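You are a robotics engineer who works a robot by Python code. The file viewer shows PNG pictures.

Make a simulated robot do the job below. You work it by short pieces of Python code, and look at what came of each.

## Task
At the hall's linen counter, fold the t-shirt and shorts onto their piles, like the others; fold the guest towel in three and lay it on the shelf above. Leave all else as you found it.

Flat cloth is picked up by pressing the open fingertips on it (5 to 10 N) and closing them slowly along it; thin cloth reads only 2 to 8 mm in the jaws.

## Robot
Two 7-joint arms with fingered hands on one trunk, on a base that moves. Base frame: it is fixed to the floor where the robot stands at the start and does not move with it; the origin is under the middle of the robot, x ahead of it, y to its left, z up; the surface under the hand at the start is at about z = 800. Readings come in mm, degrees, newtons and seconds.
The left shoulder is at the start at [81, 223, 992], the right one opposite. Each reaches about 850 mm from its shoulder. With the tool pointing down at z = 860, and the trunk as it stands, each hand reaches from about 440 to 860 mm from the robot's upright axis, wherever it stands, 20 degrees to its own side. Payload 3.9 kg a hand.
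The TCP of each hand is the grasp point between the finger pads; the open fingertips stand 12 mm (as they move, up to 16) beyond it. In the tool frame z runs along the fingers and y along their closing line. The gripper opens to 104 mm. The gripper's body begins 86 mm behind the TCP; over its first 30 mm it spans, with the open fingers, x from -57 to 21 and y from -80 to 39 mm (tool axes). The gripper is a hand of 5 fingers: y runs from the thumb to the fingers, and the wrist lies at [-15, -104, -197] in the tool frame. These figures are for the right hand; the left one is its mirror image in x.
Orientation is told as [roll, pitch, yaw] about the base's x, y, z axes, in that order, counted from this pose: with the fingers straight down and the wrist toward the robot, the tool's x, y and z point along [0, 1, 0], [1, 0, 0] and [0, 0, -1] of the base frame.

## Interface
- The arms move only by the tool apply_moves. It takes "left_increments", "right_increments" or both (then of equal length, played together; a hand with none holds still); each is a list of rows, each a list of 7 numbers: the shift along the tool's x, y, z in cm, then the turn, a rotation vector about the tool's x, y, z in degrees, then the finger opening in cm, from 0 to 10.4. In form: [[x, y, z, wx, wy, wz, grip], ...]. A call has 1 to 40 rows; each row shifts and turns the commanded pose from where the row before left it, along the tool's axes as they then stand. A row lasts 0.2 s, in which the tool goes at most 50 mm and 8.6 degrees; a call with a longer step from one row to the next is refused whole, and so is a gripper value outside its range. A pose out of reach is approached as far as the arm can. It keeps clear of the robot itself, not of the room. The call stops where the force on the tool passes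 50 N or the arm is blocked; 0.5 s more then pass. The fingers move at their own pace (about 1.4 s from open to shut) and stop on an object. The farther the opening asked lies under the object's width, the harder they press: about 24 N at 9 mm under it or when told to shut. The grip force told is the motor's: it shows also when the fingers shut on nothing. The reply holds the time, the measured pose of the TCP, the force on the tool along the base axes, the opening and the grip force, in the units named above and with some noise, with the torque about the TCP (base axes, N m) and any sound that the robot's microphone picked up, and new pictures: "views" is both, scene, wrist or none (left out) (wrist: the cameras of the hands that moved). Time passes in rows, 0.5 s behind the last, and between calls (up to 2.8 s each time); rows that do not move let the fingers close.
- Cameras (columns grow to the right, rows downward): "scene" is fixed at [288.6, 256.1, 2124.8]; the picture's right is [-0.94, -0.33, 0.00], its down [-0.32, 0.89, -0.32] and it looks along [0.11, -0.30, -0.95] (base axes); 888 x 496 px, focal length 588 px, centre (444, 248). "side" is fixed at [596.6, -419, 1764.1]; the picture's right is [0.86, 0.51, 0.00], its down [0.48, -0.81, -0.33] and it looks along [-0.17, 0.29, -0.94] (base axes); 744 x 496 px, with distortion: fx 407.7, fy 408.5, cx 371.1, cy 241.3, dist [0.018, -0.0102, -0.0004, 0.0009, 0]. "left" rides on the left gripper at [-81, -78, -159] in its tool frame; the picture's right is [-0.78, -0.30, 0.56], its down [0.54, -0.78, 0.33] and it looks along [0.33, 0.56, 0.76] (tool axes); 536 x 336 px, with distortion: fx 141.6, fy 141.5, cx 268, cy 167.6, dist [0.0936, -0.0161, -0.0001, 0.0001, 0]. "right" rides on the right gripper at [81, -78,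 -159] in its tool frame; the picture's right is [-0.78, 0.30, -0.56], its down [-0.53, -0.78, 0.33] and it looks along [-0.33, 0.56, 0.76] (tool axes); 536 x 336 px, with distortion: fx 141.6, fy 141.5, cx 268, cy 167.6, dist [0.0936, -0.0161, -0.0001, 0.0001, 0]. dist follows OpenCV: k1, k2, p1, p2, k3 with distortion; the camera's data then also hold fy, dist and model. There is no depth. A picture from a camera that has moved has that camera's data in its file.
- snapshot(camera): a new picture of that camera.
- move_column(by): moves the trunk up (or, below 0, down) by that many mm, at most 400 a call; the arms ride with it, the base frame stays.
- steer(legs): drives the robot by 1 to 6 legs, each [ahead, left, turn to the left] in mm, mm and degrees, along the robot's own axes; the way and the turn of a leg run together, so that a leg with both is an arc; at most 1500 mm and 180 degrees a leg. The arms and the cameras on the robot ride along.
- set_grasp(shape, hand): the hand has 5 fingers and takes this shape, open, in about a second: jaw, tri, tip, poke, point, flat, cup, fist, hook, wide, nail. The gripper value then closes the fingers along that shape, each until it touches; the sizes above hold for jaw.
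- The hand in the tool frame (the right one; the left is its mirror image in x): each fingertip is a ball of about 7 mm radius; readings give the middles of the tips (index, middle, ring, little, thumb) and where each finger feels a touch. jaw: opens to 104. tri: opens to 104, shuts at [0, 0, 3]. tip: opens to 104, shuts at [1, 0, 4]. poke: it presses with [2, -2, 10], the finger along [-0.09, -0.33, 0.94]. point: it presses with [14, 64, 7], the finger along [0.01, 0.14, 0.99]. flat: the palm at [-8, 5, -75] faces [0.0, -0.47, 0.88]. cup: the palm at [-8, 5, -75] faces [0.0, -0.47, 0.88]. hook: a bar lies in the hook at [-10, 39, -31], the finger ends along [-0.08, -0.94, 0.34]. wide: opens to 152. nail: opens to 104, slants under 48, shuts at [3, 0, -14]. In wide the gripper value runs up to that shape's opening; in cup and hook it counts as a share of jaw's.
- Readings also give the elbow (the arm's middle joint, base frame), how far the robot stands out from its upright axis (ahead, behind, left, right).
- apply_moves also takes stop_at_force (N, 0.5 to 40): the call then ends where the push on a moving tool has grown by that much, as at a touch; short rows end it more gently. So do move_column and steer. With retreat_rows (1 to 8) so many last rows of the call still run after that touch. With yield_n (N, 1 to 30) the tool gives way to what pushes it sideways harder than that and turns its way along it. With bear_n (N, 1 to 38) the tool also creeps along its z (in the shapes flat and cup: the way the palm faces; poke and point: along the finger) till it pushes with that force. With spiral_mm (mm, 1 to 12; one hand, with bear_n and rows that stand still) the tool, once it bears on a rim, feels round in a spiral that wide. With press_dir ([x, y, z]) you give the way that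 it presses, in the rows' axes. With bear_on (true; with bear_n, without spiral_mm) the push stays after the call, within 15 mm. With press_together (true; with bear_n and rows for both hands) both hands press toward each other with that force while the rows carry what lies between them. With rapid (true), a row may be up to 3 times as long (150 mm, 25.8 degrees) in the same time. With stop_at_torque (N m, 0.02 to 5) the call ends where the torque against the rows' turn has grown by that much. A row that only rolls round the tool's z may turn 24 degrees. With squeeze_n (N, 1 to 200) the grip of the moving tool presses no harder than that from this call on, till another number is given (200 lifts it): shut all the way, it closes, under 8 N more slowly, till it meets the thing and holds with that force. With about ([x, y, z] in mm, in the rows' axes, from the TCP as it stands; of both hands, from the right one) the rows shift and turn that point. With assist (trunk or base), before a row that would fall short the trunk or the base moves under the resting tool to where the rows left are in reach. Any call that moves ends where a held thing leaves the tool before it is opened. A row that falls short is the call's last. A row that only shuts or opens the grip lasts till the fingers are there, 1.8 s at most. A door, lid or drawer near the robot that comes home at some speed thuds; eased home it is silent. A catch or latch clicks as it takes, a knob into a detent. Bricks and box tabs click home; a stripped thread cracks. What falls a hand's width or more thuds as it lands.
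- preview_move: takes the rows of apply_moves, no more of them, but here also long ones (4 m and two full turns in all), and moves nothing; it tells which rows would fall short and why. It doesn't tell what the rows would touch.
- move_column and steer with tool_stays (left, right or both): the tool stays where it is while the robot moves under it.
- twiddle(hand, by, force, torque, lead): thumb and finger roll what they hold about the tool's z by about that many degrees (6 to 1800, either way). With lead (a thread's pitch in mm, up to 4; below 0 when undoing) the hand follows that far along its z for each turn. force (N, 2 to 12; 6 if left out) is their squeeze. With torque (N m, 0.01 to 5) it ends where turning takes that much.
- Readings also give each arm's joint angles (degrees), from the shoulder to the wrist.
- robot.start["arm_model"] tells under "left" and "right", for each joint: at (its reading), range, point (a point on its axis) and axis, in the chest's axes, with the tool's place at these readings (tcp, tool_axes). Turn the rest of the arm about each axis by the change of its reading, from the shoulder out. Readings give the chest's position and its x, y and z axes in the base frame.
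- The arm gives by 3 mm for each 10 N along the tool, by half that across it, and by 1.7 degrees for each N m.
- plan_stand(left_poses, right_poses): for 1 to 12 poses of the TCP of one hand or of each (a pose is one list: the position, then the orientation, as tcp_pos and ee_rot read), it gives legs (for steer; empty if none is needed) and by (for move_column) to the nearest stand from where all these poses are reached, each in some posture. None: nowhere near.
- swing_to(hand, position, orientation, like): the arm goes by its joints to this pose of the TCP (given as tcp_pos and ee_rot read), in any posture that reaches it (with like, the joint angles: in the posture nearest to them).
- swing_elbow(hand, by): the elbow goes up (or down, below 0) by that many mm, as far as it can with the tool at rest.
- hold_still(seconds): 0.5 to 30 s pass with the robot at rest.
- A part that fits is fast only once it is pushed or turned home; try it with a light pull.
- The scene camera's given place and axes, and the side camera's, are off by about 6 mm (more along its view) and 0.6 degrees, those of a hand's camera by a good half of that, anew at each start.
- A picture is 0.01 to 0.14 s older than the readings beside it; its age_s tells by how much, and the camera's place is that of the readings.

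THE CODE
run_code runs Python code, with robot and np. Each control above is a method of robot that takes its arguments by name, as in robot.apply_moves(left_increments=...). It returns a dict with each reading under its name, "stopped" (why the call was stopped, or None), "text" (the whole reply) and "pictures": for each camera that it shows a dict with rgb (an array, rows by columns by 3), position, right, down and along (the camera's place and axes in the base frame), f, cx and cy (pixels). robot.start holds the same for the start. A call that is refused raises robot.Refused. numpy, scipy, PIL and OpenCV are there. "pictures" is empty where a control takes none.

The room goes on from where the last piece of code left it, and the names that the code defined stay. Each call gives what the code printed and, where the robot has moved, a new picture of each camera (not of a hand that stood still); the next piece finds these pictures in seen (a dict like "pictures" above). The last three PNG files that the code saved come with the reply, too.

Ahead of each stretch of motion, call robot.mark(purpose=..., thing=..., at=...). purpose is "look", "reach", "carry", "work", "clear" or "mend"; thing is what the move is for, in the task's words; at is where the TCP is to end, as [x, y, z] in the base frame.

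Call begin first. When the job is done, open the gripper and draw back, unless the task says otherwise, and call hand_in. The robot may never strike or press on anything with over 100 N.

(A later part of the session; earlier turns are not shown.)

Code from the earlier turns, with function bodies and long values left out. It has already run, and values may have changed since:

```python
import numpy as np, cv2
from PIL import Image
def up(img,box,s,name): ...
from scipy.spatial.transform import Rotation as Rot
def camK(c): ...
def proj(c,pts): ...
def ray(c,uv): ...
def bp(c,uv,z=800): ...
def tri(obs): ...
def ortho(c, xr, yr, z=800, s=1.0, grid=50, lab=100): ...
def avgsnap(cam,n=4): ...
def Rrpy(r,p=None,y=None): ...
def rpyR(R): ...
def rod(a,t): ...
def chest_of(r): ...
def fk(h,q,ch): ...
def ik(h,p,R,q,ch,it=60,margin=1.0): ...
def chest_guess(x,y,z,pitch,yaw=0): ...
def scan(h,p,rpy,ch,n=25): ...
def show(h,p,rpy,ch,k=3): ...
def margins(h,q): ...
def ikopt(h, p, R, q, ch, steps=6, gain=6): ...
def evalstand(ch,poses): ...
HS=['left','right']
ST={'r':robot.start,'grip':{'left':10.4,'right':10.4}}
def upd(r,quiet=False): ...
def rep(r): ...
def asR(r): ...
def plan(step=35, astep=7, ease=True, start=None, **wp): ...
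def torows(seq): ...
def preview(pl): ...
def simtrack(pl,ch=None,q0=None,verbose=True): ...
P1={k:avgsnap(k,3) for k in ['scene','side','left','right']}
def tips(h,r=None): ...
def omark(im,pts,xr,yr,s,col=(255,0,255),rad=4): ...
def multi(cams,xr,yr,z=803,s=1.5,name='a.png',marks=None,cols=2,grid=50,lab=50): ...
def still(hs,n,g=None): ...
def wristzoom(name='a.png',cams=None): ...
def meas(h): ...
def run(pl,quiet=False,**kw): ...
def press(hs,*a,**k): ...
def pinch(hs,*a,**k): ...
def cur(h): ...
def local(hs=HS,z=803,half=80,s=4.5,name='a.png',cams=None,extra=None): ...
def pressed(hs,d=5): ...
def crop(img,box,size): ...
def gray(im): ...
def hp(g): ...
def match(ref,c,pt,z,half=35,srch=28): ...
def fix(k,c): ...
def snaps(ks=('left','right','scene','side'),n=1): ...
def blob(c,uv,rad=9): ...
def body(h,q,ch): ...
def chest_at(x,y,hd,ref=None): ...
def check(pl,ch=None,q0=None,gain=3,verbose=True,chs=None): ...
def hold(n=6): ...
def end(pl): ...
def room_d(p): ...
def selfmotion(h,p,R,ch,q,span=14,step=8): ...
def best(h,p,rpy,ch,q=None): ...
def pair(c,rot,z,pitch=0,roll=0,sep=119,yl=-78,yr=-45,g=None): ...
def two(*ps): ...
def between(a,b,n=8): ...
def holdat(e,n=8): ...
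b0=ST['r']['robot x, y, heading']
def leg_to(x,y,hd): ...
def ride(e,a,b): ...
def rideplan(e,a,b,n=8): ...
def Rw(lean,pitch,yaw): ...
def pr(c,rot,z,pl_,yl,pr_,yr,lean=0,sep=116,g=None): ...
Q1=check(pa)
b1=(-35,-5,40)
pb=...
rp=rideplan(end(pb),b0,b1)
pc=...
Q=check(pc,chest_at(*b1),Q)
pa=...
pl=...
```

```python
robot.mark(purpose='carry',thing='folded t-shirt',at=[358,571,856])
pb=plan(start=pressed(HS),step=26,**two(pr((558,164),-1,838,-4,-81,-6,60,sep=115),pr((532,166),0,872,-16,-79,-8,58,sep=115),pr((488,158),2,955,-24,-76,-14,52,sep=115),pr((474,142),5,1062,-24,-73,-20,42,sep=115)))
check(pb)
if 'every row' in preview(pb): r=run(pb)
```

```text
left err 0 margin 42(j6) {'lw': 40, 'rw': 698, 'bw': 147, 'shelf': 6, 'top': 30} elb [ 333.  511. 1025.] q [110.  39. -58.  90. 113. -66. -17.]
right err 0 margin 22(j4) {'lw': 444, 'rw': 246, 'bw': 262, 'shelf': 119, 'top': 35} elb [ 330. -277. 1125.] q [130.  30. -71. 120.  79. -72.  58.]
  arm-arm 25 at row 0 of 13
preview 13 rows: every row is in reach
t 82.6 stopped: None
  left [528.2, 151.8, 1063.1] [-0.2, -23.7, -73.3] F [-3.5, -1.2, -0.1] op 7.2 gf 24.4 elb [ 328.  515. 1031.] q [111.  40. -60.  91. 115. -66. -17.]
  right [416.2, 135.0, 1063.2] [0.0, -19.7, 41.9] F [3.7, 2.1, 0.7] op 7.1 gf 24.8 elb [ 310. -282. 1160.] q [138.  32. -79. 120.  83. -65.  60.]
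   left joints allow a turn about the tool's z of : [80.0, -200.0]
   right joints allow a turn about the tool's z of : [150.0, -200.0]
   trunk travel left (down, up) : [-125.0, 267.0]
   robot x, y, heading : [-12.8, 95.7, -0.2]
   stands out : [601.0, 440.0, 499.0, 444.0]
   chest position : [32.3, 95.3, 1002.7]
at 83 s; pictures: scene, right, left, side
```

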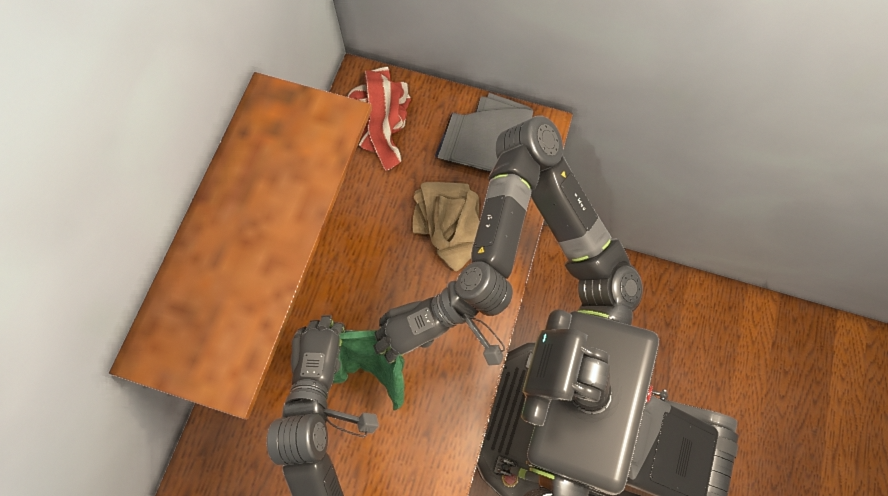

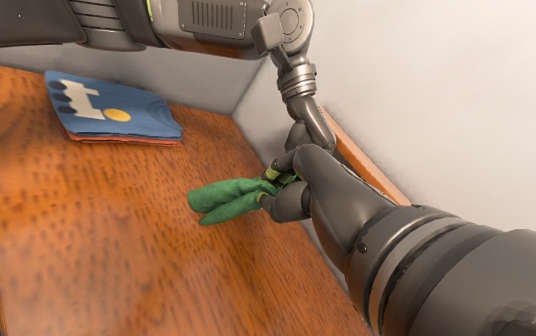

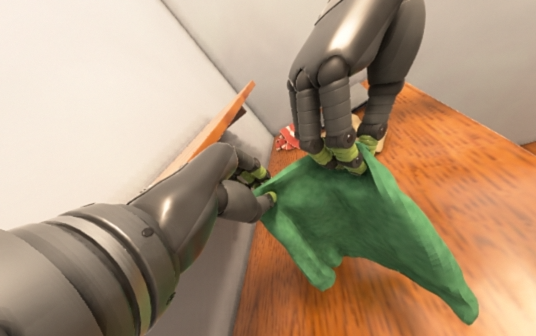

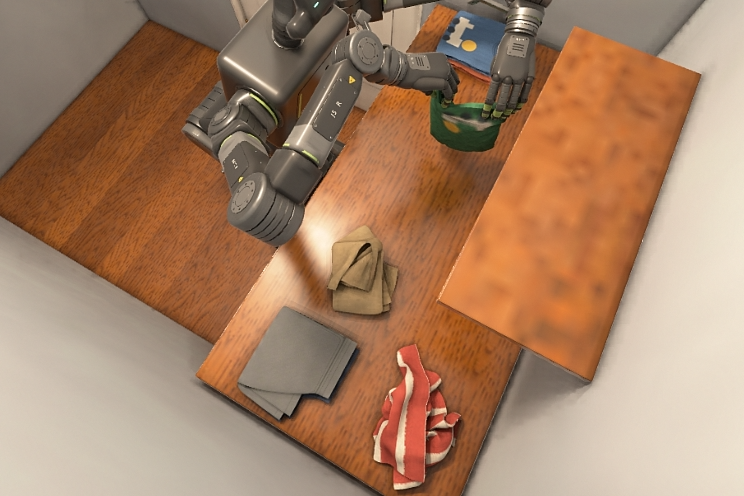

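```python
C=snaps(n=2)
out=Image.new('RGB',(1600,1280))
out.paste(crop(C['left']['rgb'],(230,110,500,326),(800,640)),(0,0))
out.paste(crop(C['right']['rgb'],(160,120,320,248),(800,640)),(800,0))
out.paste(crop(C['scene']['rgb'],(290,305,430,417),(800,640)),(0,640))
out.paste(crop(C['side']['rgb'],(405,65,530,165),(800,640)),(800,640))
out.save('a.png')
```

```text
at 84 s; pictures: a.png
```

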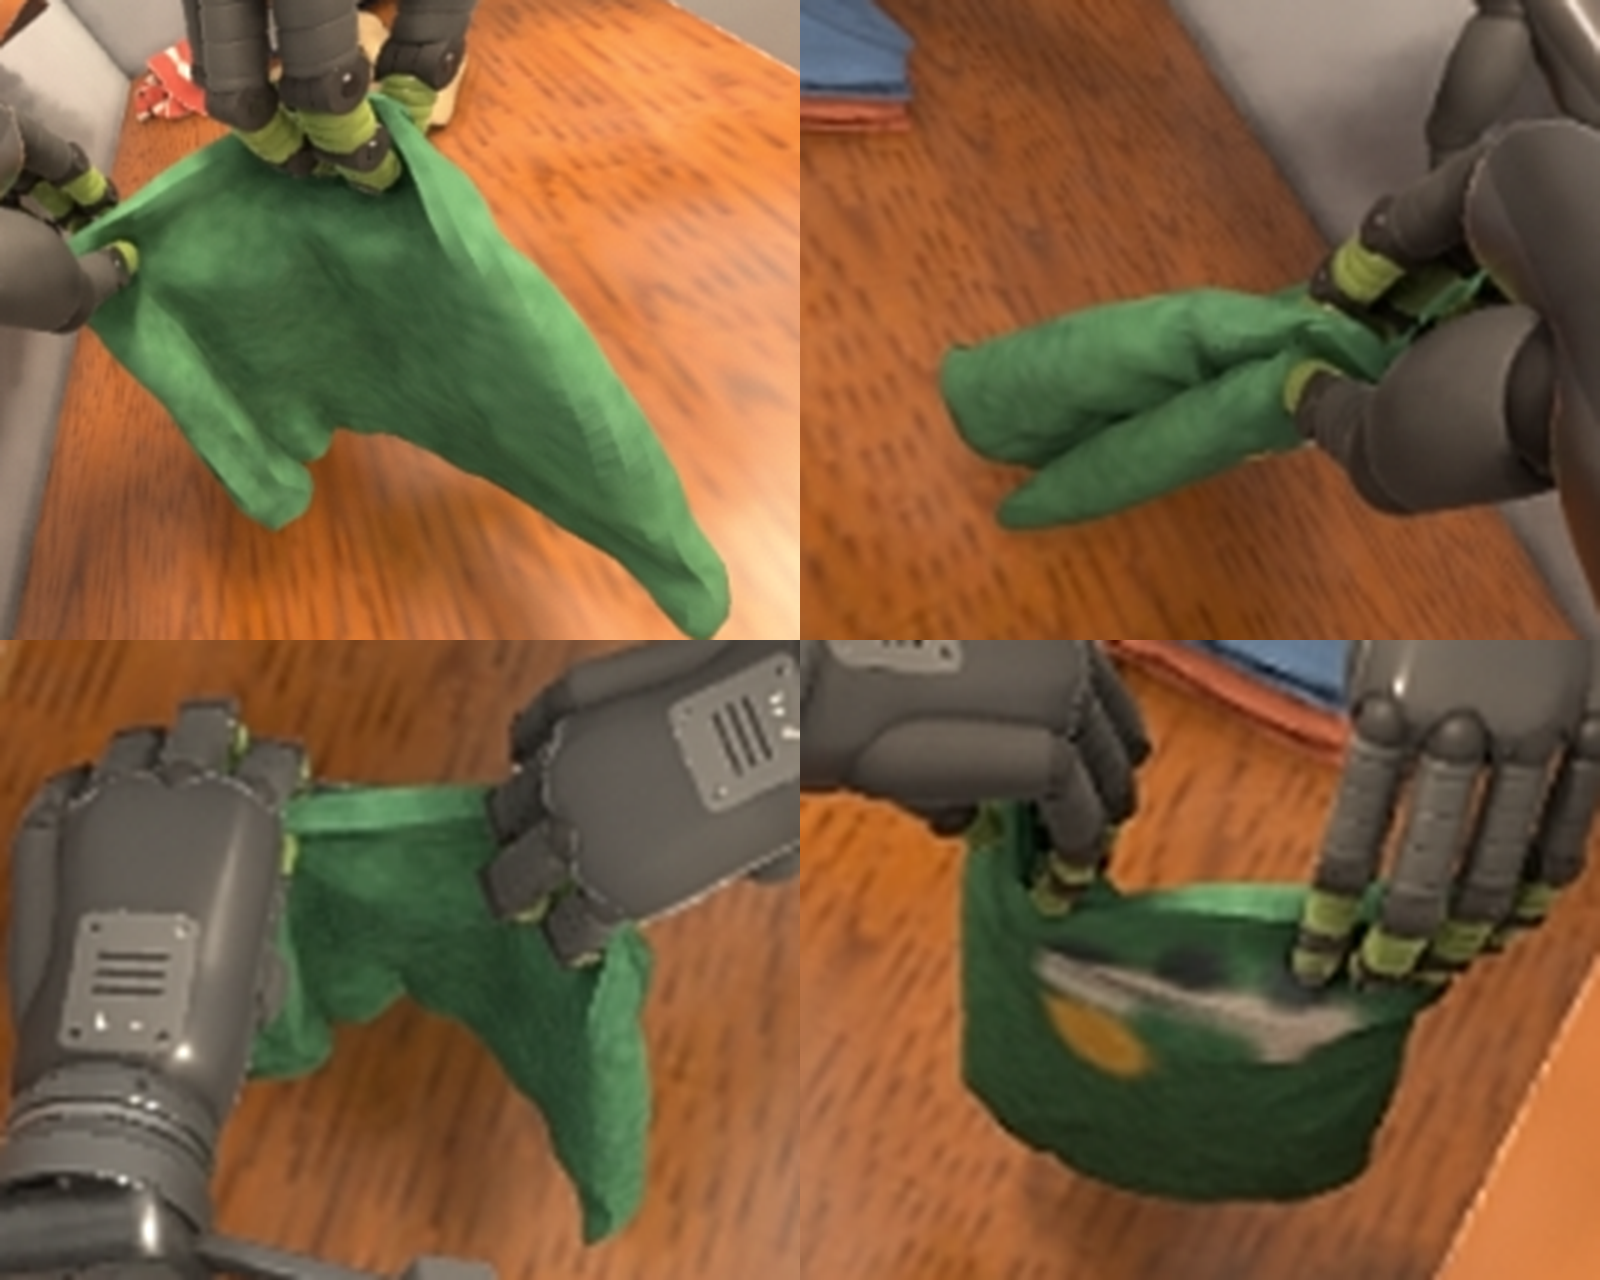

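```python
robot.mark(purpose='work',thing='folded t-shirt',at=[525,10,1050])
pb=plan(step=26,**two(pr((468,0),8,1050,-24,-86,-5,112,sep=114)))
Q=check(pb)
pc=plan(start=end(pb),step=26,**two(pr((464,30),8,990,-24,-86,0,112,sep=114),pr((452,115),8,900,-24,-86,10,114,sep=114),pr((440,200),8,828,-20,-84,15,116,sep=114)))
check(pc,q0=Q)
if 'every row' in preview(pb): r=run(pb)
```

```text
left err 0 margin 41(j2) {'lw': 58, 'rw': 577, 'bw': 240, 'shelf': 3, 'top': 149} elb [ 385.  404. 1030.] q [110.  18. -61.  78. 113. -65. -23.]
right err 0 margin 19(j6) {'lw': 488, 'rw': 195, 'bw': 307, 'shelf': 85, 'top': 166} elb [ 330. -317. 1058.] q [117.  38. -61.  91. 135. -96. -41.]
  arm-arm 29 at row 5 of 13
left err 0 margin 42(j4) {'lw': 2, 'rw': 581, 'bw': 240, 'shelf': 1, 'top': 28} elb [268. 566. 905.] q [ 78.  52. -56. 102. 114. -61. -45.]
right err 0 margin 20(j6) {'lw': 377, 'rw': 206, 'bw': 308, 'shelf': 76, 'top': 32} elb [ 395. -151. 1033.] q [112.   8. -88.  97. 108. -72. -28.]
  arm-arm 33 at row 0 of 14
preview 13 rows: every row is in reach
t 87.2 stopped: None
  left [527.9, 8.1, 1050.7] [0.1, -24.4, -85.4] F [-1.6, 0.5, -0.9] op 6.4 gf 23.7 elb [ 382.  407. 1037.] q [111.  19. -63.  78. 114. -62. -24.]
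  right [411.1, -11.8, 1048.6] [0.1, -4.8, 112.0] F [0.8, 0.7, -0.7] op 4.9 gf 24.5 elb [ 328. -320. 1059.] q [116.  39. -62.  92. 135. -95. -41.]
   left joints allow a turn about the tool's z of : [70.0, -170.0]
   right joints allow a turn about the tool's z of : [240.0, -60.0]
   trunk travel left (down, up) : [-125.0, 267.0]
   robot x, y, heading : [-12.8, 95.7, -0.2]
   stands out : [601.0, 439.0, 391.0, 493.0]
   chest position : [32.4, 93.8, 1004.3]
at 87 s; pictures: scene, right, left, side
```

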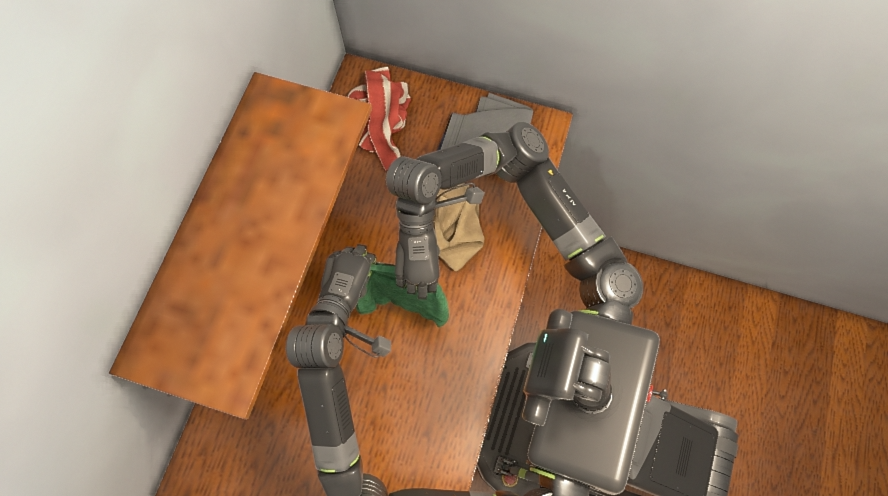

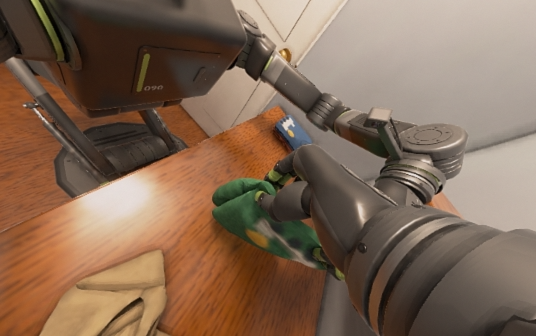

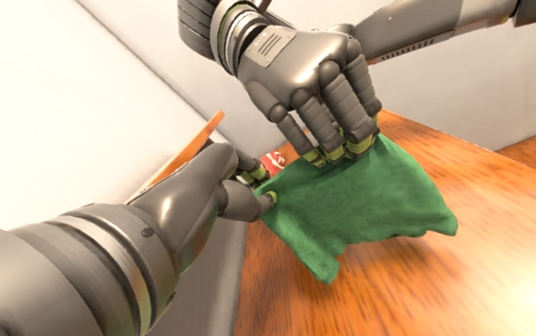

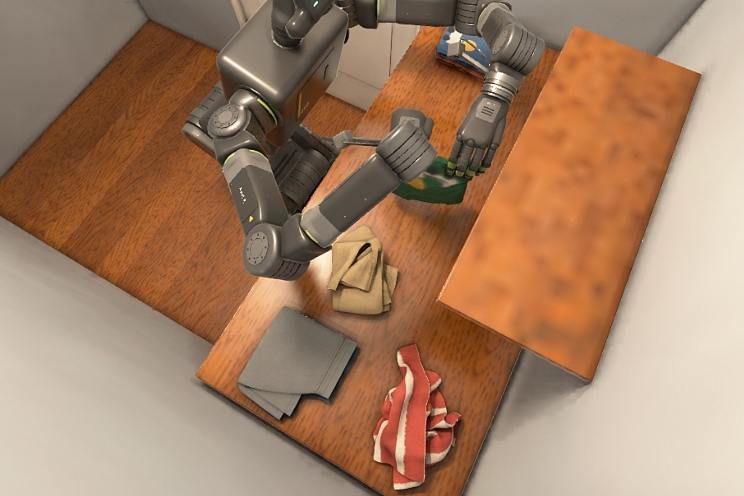

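```python
C={k:fix(k,v) for k,v in seen.items()}
out=Image.new('RGB',(1600,1280))
out.paste(crop(C['left']['rgb'],(230,110,480,310),(800,640)),(0,0))
out.paste(crop(C['right']['rgb'],(190,150,365,290),(800,640)),(800,0))
out.paste(crop(C['scene']['rgb'],(330,235,470,347),(800,640)),(0,640))
out.paste(crop(C['side']['rgb'],(375,125,500,225),(800,640)),(800,640))
out.save('a.png')
p,v=ray(C['right'],(285,55));v=v[0]
for yy in (570,600,630):print((p+v*(yy-p[1])/v[1]).round())
```

```text
[100. 570. 987.]
[ 88. 600. 978.]
[ 77. 630. 969.]
at 87 s; pictures: a.png
```

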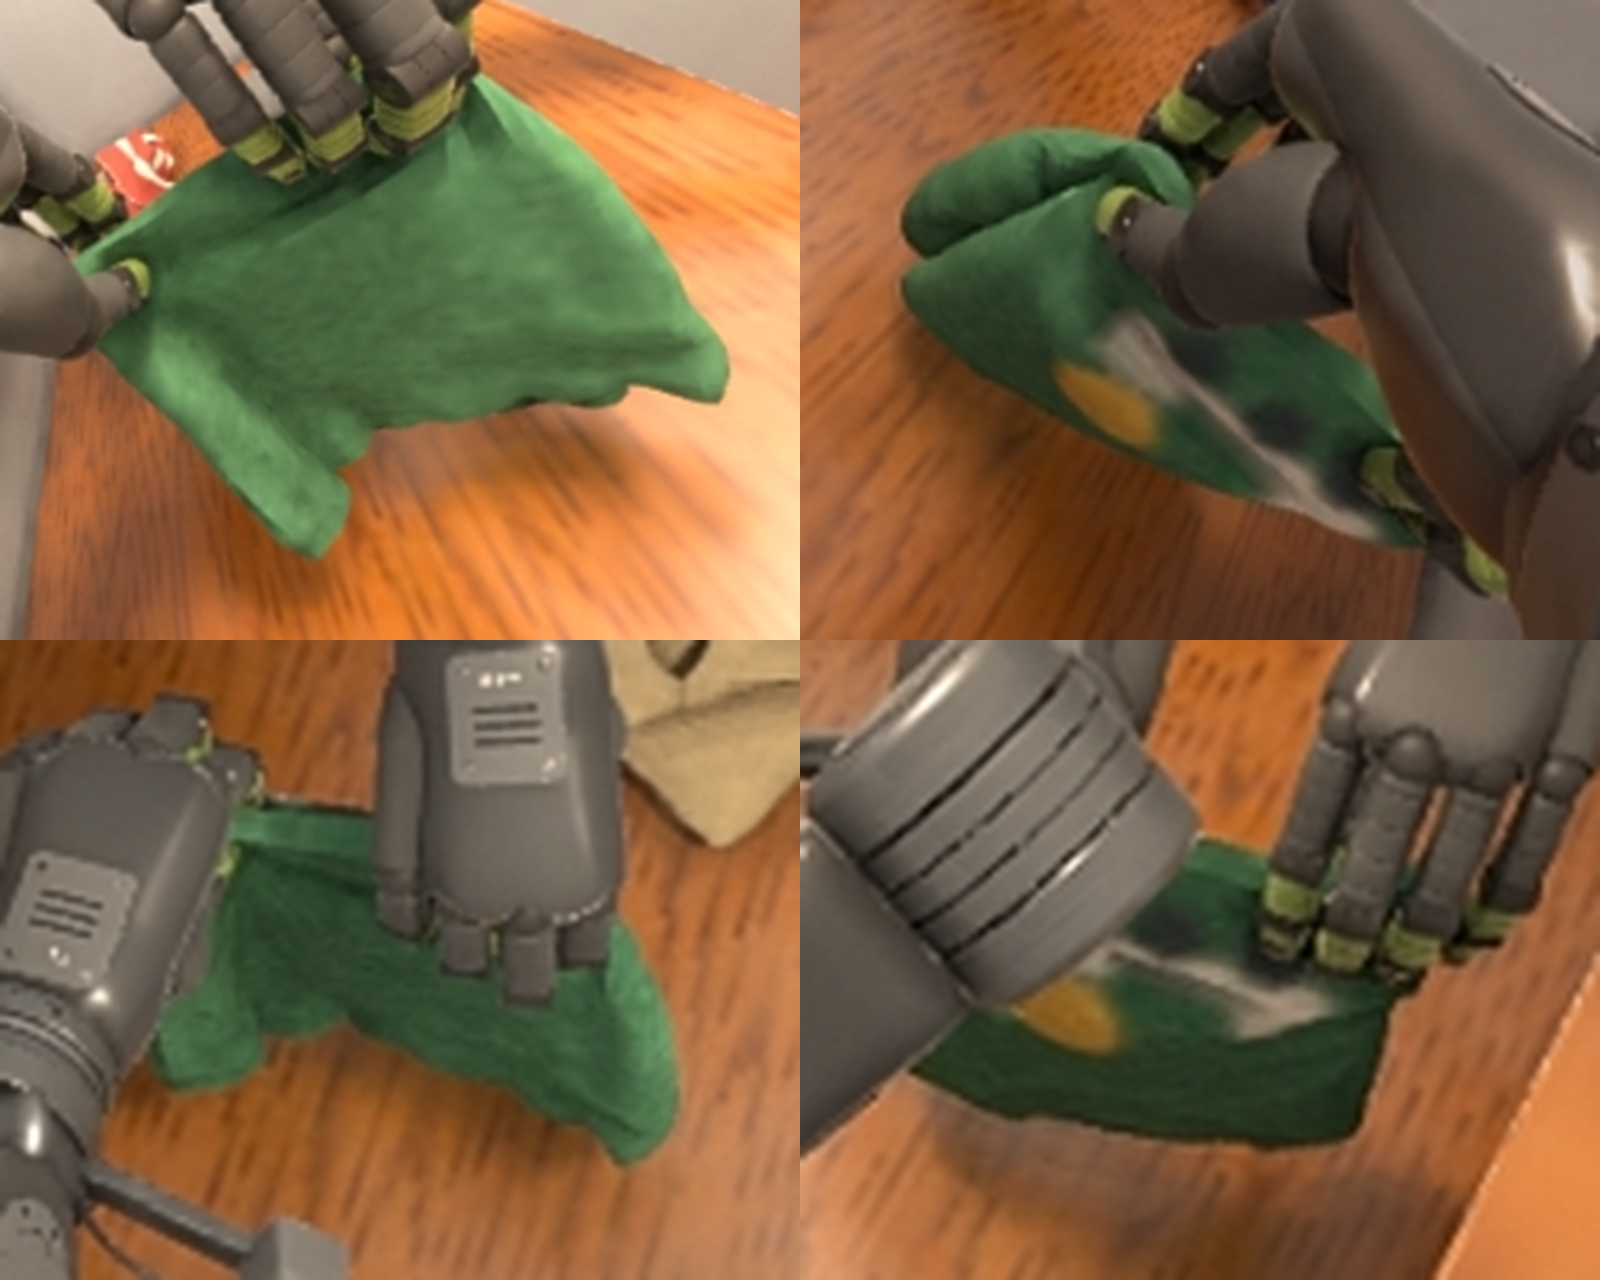

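```python
_rd1=room_d
def room_d(p):
    d=_rd1(p);d['knob']=np.linalg.norm(np.atleast_2d(p)-[88,605,977],axis=1)-32;return d
pb=plan(step=22,astep=5,**two(pr((400,-12),8,1045,-15,-116,-5,112,sep=113)))
Q=check(pb)
pc=plan(start=end(pb),step=26,**two(pr((398,20),8,985,-18,-116,0,112,sep=113),pr((388,100),8,900,-20,-116,10,114,sep=113),pr((378,180),8,828,-20,-110,15,116,sep=113)))
check(pc,q0=Q)
if 'every row' in preview(pb): r=run(pb)
def zoom4(C,boxes,name='a.png'):
    out=Image.new('RGB',(1600,640*((len(boxes)+1)//2)))
    for i,(k,(cx,cy,w)) in enumerate(boxes.items()):
        im=C[k]['rgb'];h=int(w*0.8);x0=int(np.clip(cx-w//2,0,im.shape[1]-w));y0=int(np.clip(cy-h//2,0,im.shape[0]-h))
        out.paste(crop(im,(x0,y0,x0+w,y0+h),(800,640)),(800*(i%2),640*(i//2)))
    out.save(name)
def zoomat(C,X,w=260,name='a.png'):
    b={}
    for k,c in C.items():
        uv=proj(c,X)[0];d=np.linalg.norm(np.array(X)-c['position'])
        b[k]=(uv[0],uv[1],int(min(400,max(60,w*c['f']/d*(1.25 if k in HS else 1)))))
    zoom4(C,b,name)
C=snaps();zoomat(C,[400,0,960],300)
```

```text
left err 0 margin 29(j6) {'lw': 169, 'rw': 539, 'bw': 232, 'shelf': 0, 'top': 152, 'knob': 185} elb [ 392.  346. 1053.] q [113.   8. -61.  68. 127. -86. -45.]
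right err 0 margin 20(j6) {'lw': 600, 'rw': 173, 'bw': 311, 'shelf': 88, 'top': 169, 'knob': 611} elb [ 304. -352. 1052.] q [116.  46. -58. 106. 139. -91. -33.]
  arm-arm 25 at row 8 of 9
left err 0 margin 30(j6) {'lw': 25, 'rw': 543, 'bw': 232, 'shelf': -7, 'top': 27, 'knob': 103} elb [291. 544. 904.] q [ 80.  47. -59. 100. 125. -77. -62.]
right err 0 margin 24(j6) {'lw': 395, 'rw': 174, 'bw': 374, 'shelf': 140, 'top': 32, 'knob': 404} elb [ 393. -170. 1036.] q [112.  11. -87. 111. 104. -70. -17.]
  arm-arm 25 at row 0 of 14
preview 9 rows: every row is in reach
t 93.1 stopped: None
  left [456.3, -0.0, 1043.7] [-0.4, -14.8, -116.2] F [-0.5, -0.7, -1.3] op 6.0 gf 24.0 elb [ 391.  345. 1052.] q [113.   8. -61.  68. 127. -87. -44.]
  right [345.6, -21.5, 1043.8] [0.1, -4.9, 112.0] F [1.4, 0.9, -0.3] op 4.9 gf 24.1 elb [ 303. -353. 1054.] q [117.  46. -60. 106. 140. -90. -34.]
   left joints allow a turn about the tool's z of : [40.0, -190.0]
   right joints allow a turn about the tool's z of : [220.0, -80.0]
   trunk travel left (down, up) : [-125.0, 267.0]
   robot x, y, heading : [-12.8, 95.7, -0.2]
   stands out : [607.0, 439.0, 330.0, 525.0]
   chest position : [32.4, 93.6, 1004.1]
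at 94 s; pictures: scene, right, left, side, a.png
```

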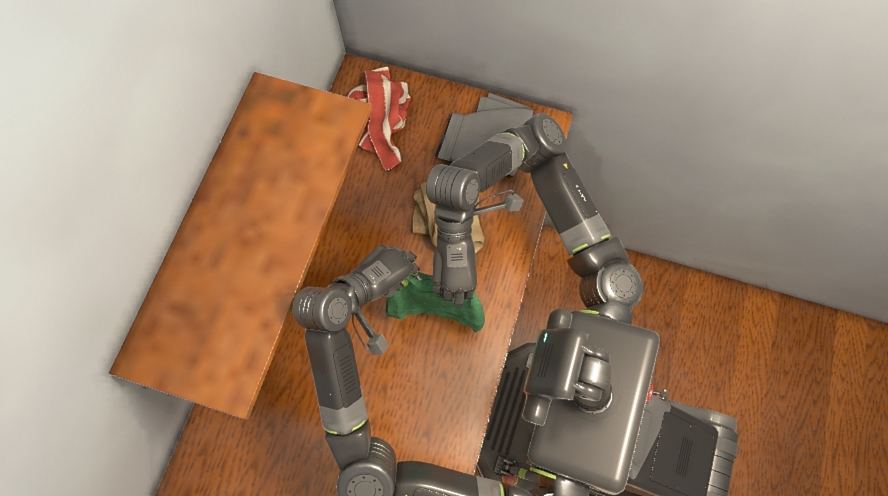

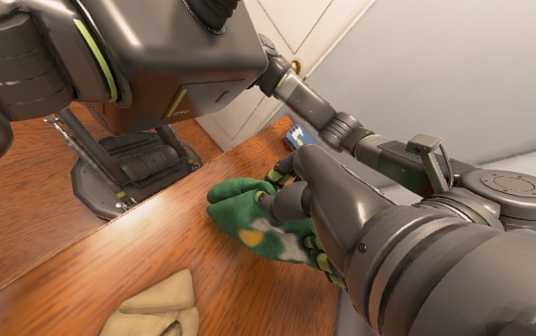

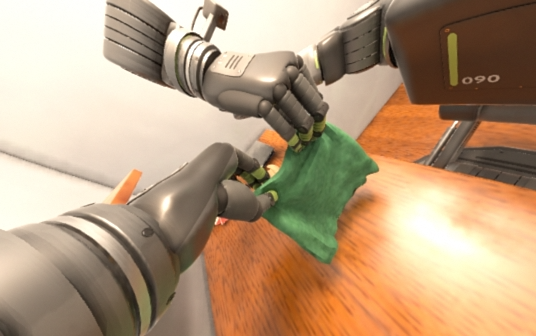

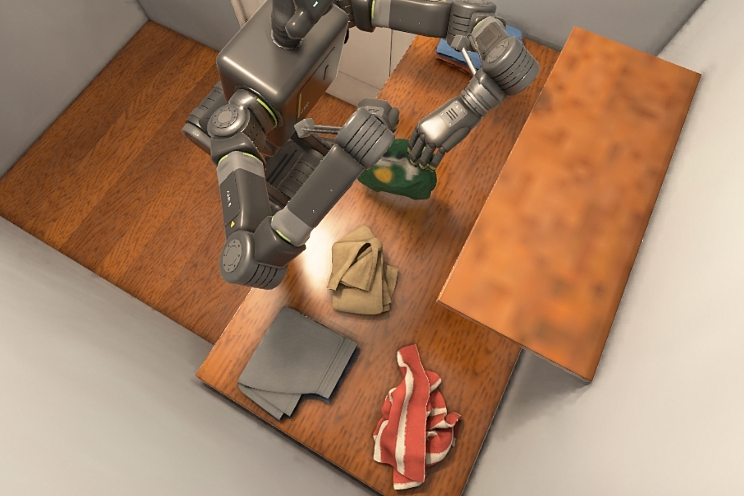

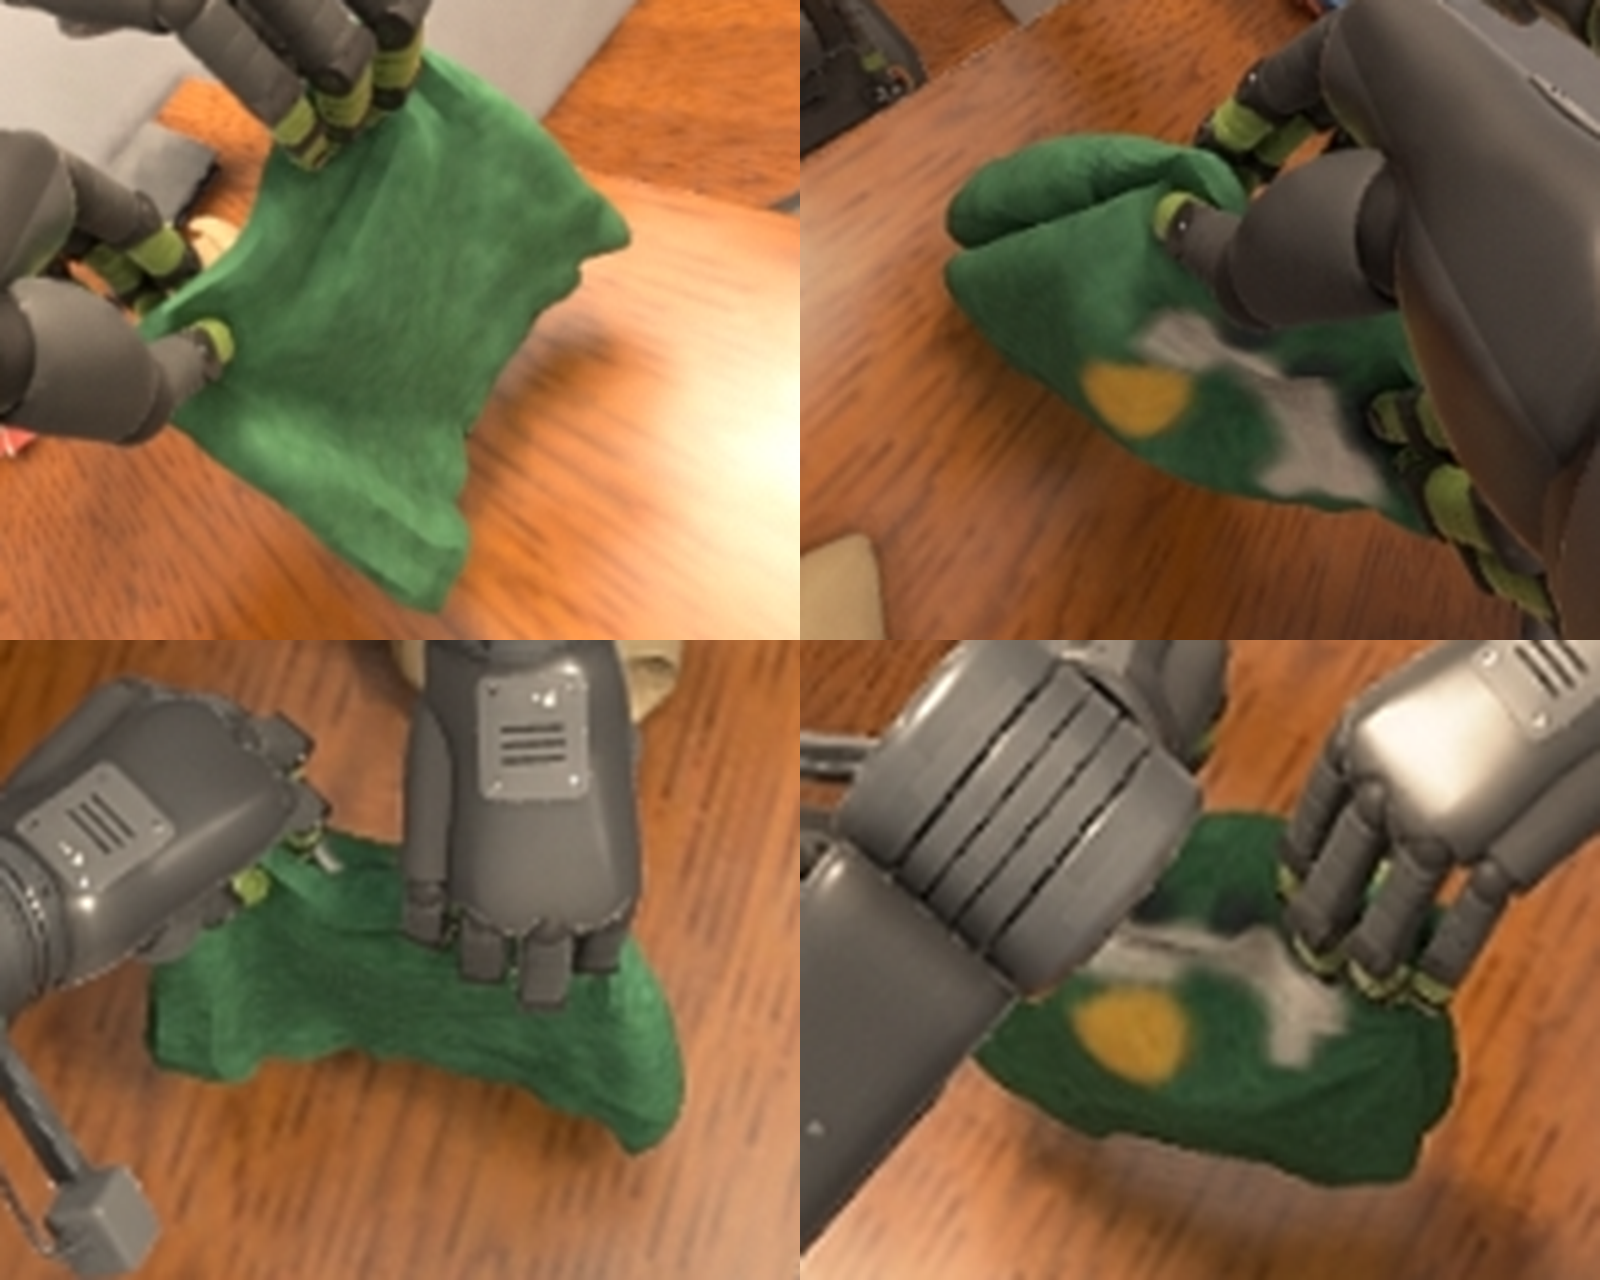

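```python
robot.mark(purpose='work',thing='folded t-shirt',at=[425,205,830])
pc=plan(step=24,astep=6,**two(pr((384,8),8,1015,-26,-113,6,112,sep=113),pr((376,62),8,962,-32,-110,15,112,sep=113),pr((372,135),8,888,-32,-106,20,113,sep=113),pr((368,198),8,830,-26,-98,20,114,sep=113)))
check(pc)
if 'every row' in preview(pc): r=run(pc)
C=snaps();multi([C['scene'],C['side'],C['left'],C['right']],(230,530),(-70,270),s=2,z=815)
```

```text
left err 0 margin 30(j6) {'lw': -9, 'rw': 545, 'bw': 234, 'shelf': 0, 'top': 5, 'knob': 67} elb [241. 577. 887.] q [ 69.  55. -50. 109. 125. -67. -57.]
right err 0 margin 24(j6) {'lw': 373, 'rw': 174, 'bw': 378, 'shelf': 148, 'top': 31, 'knob': 381} elb [ 391. -133. 1061.] q [116.   4. -90. 108. 105. -71. -11.]
  arm-arm 26 at row 0 of 16
preview 16 rows: every row is in reach
t 98.0 stopped: stopped in row 12 (left hand): the arm was blocked (forearm on something outside); the commanded pose is now the measured one
  left [430.0, 125.7, 911.1] [0.2, -31.8, -107.1] F [0.3, -0.4, -0.1] op 5.9 gf 23.7 elb [316. 512. 898.] q [ 81.  40. -52. 102. 129. -70. -52.]
  right [319.4, 106.6, 909.7] [0.1, 18.8, 112.8] F [0.4, -0.1, 0.2] op 4.7 gf 24.2 elb [ 371. -219. 1086.] q [120.  19. -79. 115. 115. -80. -14.]
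   left joints allow a turn about the tool's z of : [130.0, -240.0]
   right joints allow a turn about the tool's z of : [160.0, -120.0]
   the left forearm leant on something, up to 22 N : 
   trunk travel left (down, up) : [-126.0, 266.0]
   robot x, y, heading : [-12.8, 95.7, -0.2]
   stands out : [570.0, 440.0, 501.0, 374.0]
   chest position : [32.1, 93.9, 1003.9]
   stops so far : 1
   stopped in row 12 (left hand) : the arm was blocked (forearm on something outside); the commanded pose is now the measured one
at 98 s; pictures: scene, right, left, side, a.png
```

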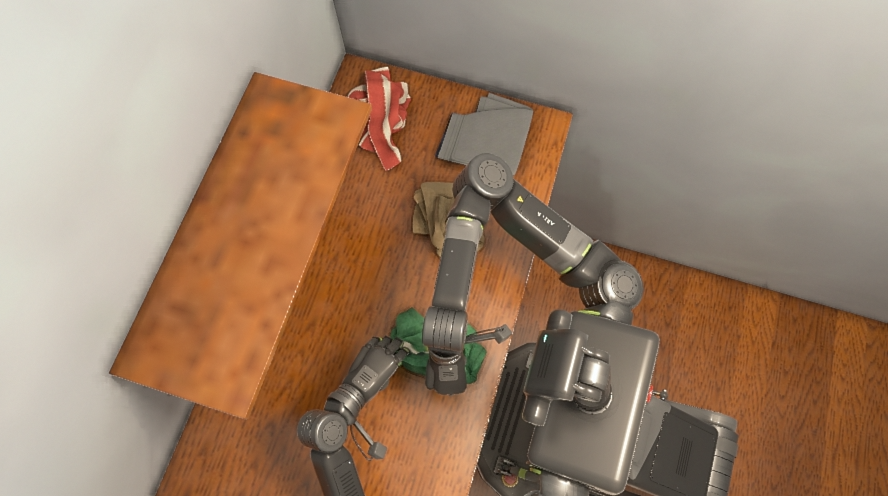

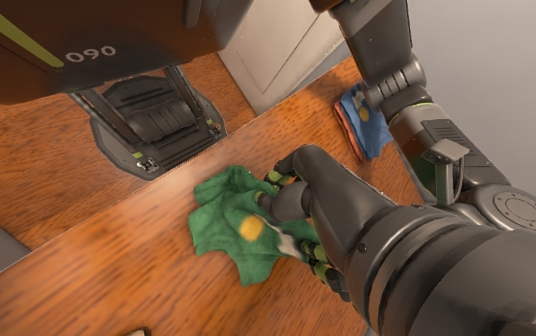

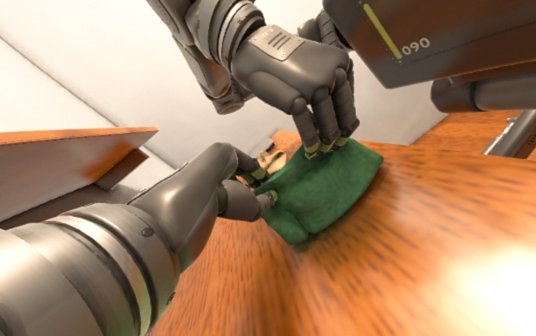

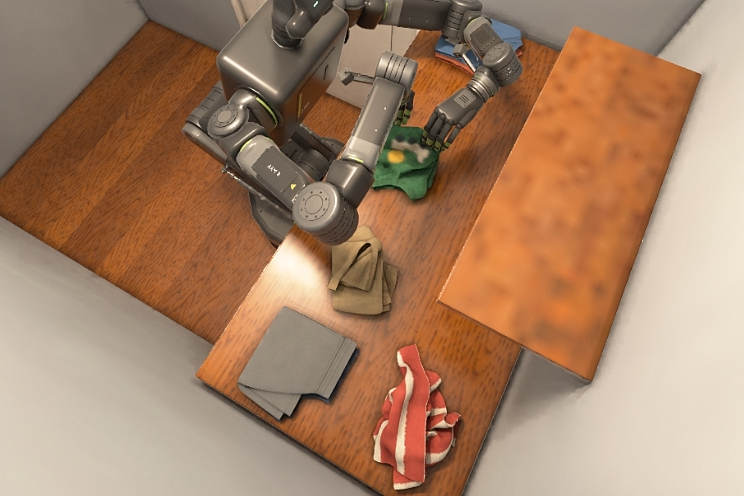

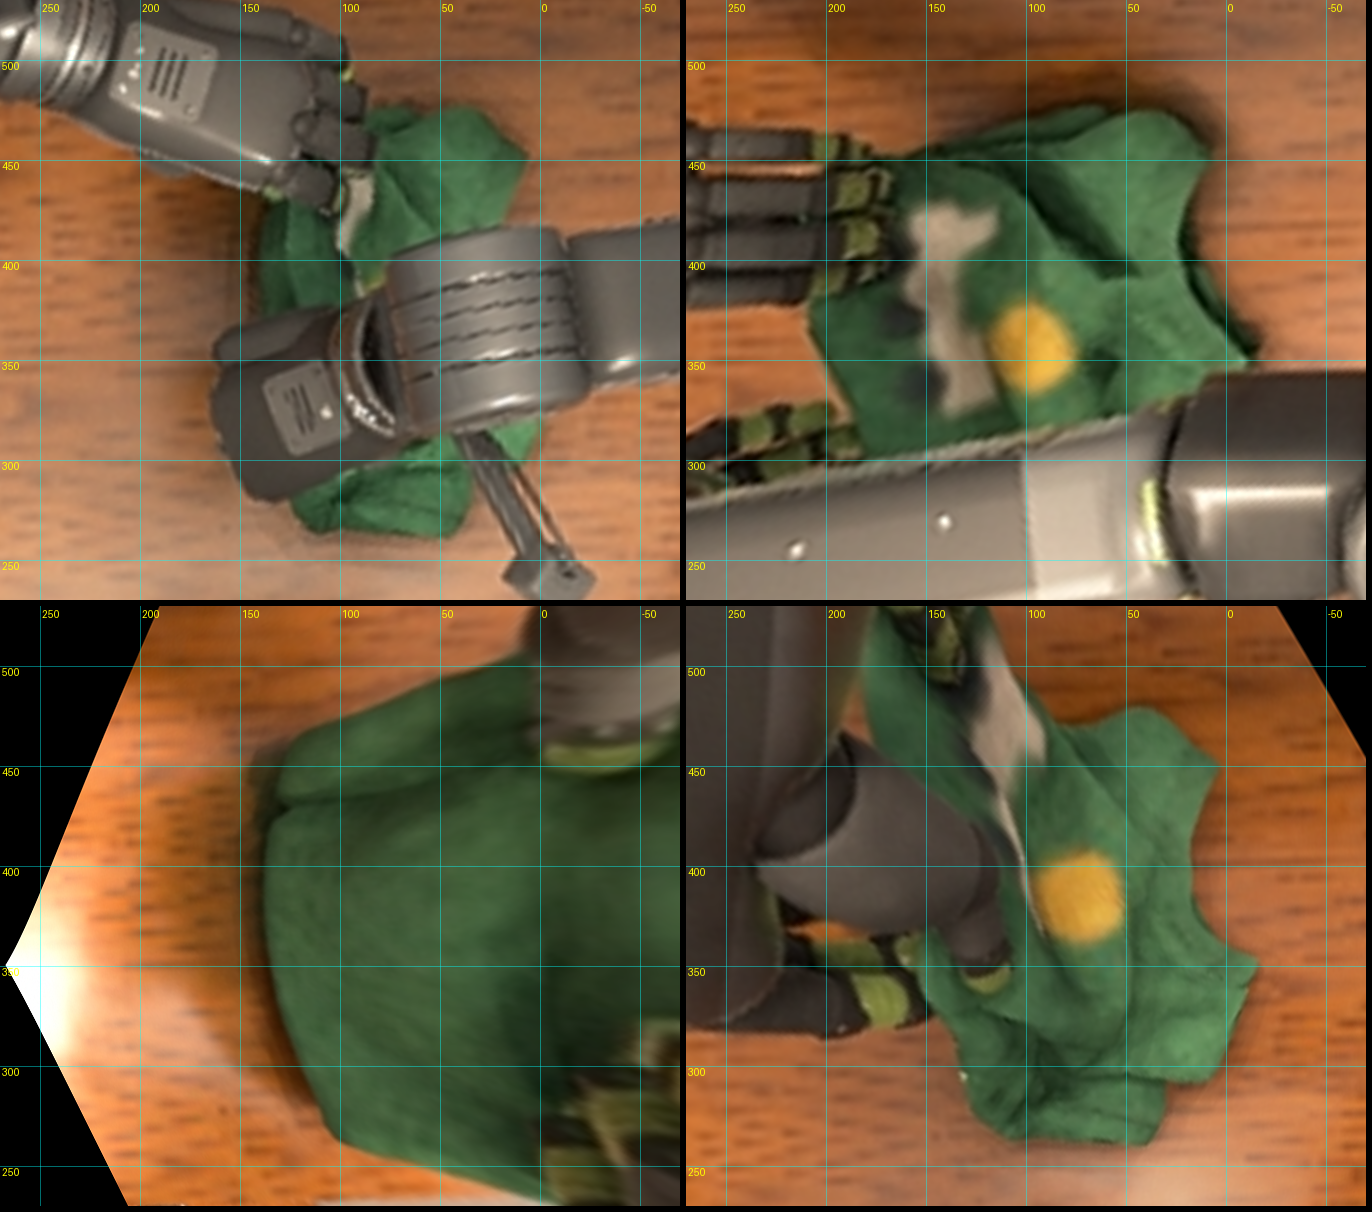

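```python
_rd2=room_d
PILES=[(270,505,435,635,838),(325,545,-600,-365,825)]
def room_d(p):
    d=_rd2(p);p=np.atleast_2d(p);o=[]
    for x0,x1,y0,y1,z1 in PILES:
        e=np.stack([np.maximum(x0-p[:,0],p[:,0]-x1),np.maximum(y0-p[:,1],p[:,1]-y1),p[:,2]-z1],1)
        o.append(np.linalg.norm(np.maximum(e,0),axis=1)+np.minimum(e.max(1),0))
    d['pile']=np.min(o,0);return d
def check(pl,ch=None,q0=None,gain=3,verbose=True,chs=None):
    global OKC
    ch=ch or chest_of(ST['r']);Q={};B={};n=max(len(s) for s in pl.values())-1;OKC=True
    for h in HS:
        q=np.array((q0 or {}).get(h,ST['r'][h+'_joint angles']),float);B[h]=[];M=[];Er=[];El=[]
        for i in range(n):
            c=chs[i] if chs else ch
            if h in pl:
                p,R,g=pl[h][min(i+1,len(pl[h])-1)];q,e,pts=ikopt(h,p,R,q,c,steps=1,gain=gain);M.append((margins(h,q).min(),margins(h,q).argmin()+1));Er.append(e);El.append(pts[3])
            B[h].append(body(h,q,c))
        Q[h]=q
        if h in pl:
            D={}
            for i,(P,r) in enumerate(B[h]):
                for k,v in room_d(P).items():
                    v=v-r
                    if k in('top','pile'): v[:5]+=25
                    if k not in D or v.min()<D[k][0]: D[k]=(v.min(),int(v.argmin()),i)
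            if min(v[0] for v in D.values())<8 or max(Er)>3: OKC=False
            if verbose: print(h,'err %.0f margin %.0f(j%d)'%(max(Er),*min(M)),' '.join('%s %d(b%d r%d)'%(k,*v) for k,v in D.items() if v[0]<50),'| elb',El[-1].round(),'q',q.round())
    dd=[(np.linalg.norm(a[0][:,None]-b[0][None],axis=2)-a[1][:,None]-b[1][None]).min() for a,b in zip(B['left'],B['right'])]
    if min(dd)<8: OKC=False
    if verbose: print('  arm-arm %.0f at row %d of %d'%(min(dd),np.argmin(dd),n),'OK' if OKC else 'NOT OK')
    return Q
def go(pl,force=False,**kw):
    check(pl)
    if not (OKC or force): print('not run');return None
    if 'every row' not in preview(pl): print('not run');return None
    return run(pl,**kw)
out=Image.new('RGB',(1600,640));out.paste(crop(P1['side']['rgb'],(420,0,545,100),(800,640)),(0,0));out.paste(crop(C['side']['rgb'],(420,0,545,100),(800,640)),(800,0));out.save('a.png')
ch=chest_of(ST['r'])
for q in sorted(selfmotion('left',*meas('left'),ch,np.array(ST['r']['left_joint angles']),span=10),key=lambda q:q[0]):
    P,r_=body('left',q,ch);print(q.round(),P[16].round(),{k:int((v-r_)[11:].min()) for k,v in room_d(P).items() if (v-r_)[11:].min()<80})
```

```text
[  61.    7.   -8.  101.   97. -108.  -36.] [321. 352. 784.] {'top': -92, 'pile': 7}
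[  62.   11.  -12.  101.  100. -103.  -37.] [321. 374. 789.] {'top': -87, 'pile': -14}
[ 63.  15. -16. 101. 103. -99. -38.] [321. 395. 796.] {'top': -79, 'pile': -36}
[ 64.  19. -20. 101. 106. -95. -39.] [321. 416. 805.] {'top': -70, 'pile': -56}
[ 66.  22. -24. 101. 110. -90. -40.] [321. 435. 816.] {'top': -59, 'pile': -75}
[ 68.  26. -29. 101. 113. -86. -42.] [321. 452. 829.] {'top': -47, 'pile': -85}
[ 70.  29. -33. 101. 116. -83. -44.] [320. 468. 842.] {'top': -34, 'pile': -72}
[ 72.  32. -38. 101. 119. -79. -45.] [319. 482. 856.] {'top': -19, 'pile': -57}
[ 75.  35. -42. 101. 123. -76. -47.] [319. 494. 871.] {'lw': 75, 'top': -4, 'pile': -42}
[ 78.  37. -47. 101. 126. -73. -50.] [318. 505. 886.] {'lw': 65, 'top': 10, 'pile': -27}
[ 81.  40. -52. 101. 129. -70. -52.] [317. 514. 902.] {'lw': 56, 'top': 25, 'pile': -12}
[ 85.  41. -57. 101. 133. -67. -54.] [316. 521. 917.] {'lw': 48, 'top': 40, 'pile': 2}
[ 88.  43. -62. 101. 136. -65. -57.] [315. 527. 932.] {'lw': 42, 'top': 55, 'pile': 17}
[ 92.  44. -67. 101. 140. -63. -59.] [314. 532. 947.] {'lw': 37, 'top': 70, 'pile': 32}
[ 96.  45. -73. 101. 143. -61. -62.] [313. 536. 961.] {'lw': 33, 'pile': 47}
[ 99.  46. -78. 101. 147. -59. -65.] [312. 539. 976.] {'lw': 31, 'pile': 61}
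[103.  46. -83. 101. 150. -58. -68.] [311. 540. 990.] {'lw': 29, 'pile': 76}
[107.  46. -88. 101. 154. -57. -71.] [ 310.  541. 1004.] {'lw': 28}
[111.  46. -93. 101. 158. -56. -74.] [ 309.  541. 1018.] {'lw': 28}
[114.  46. -98. 101. 162. -55. -77.] [ 308.  540. 1032.] {'lw': 29}
[115.  46. -99. 101. 163. -54. -78.] [ 308.  540. 1036.] {'lw': 30}
at 98 s; pictures: a.png
```

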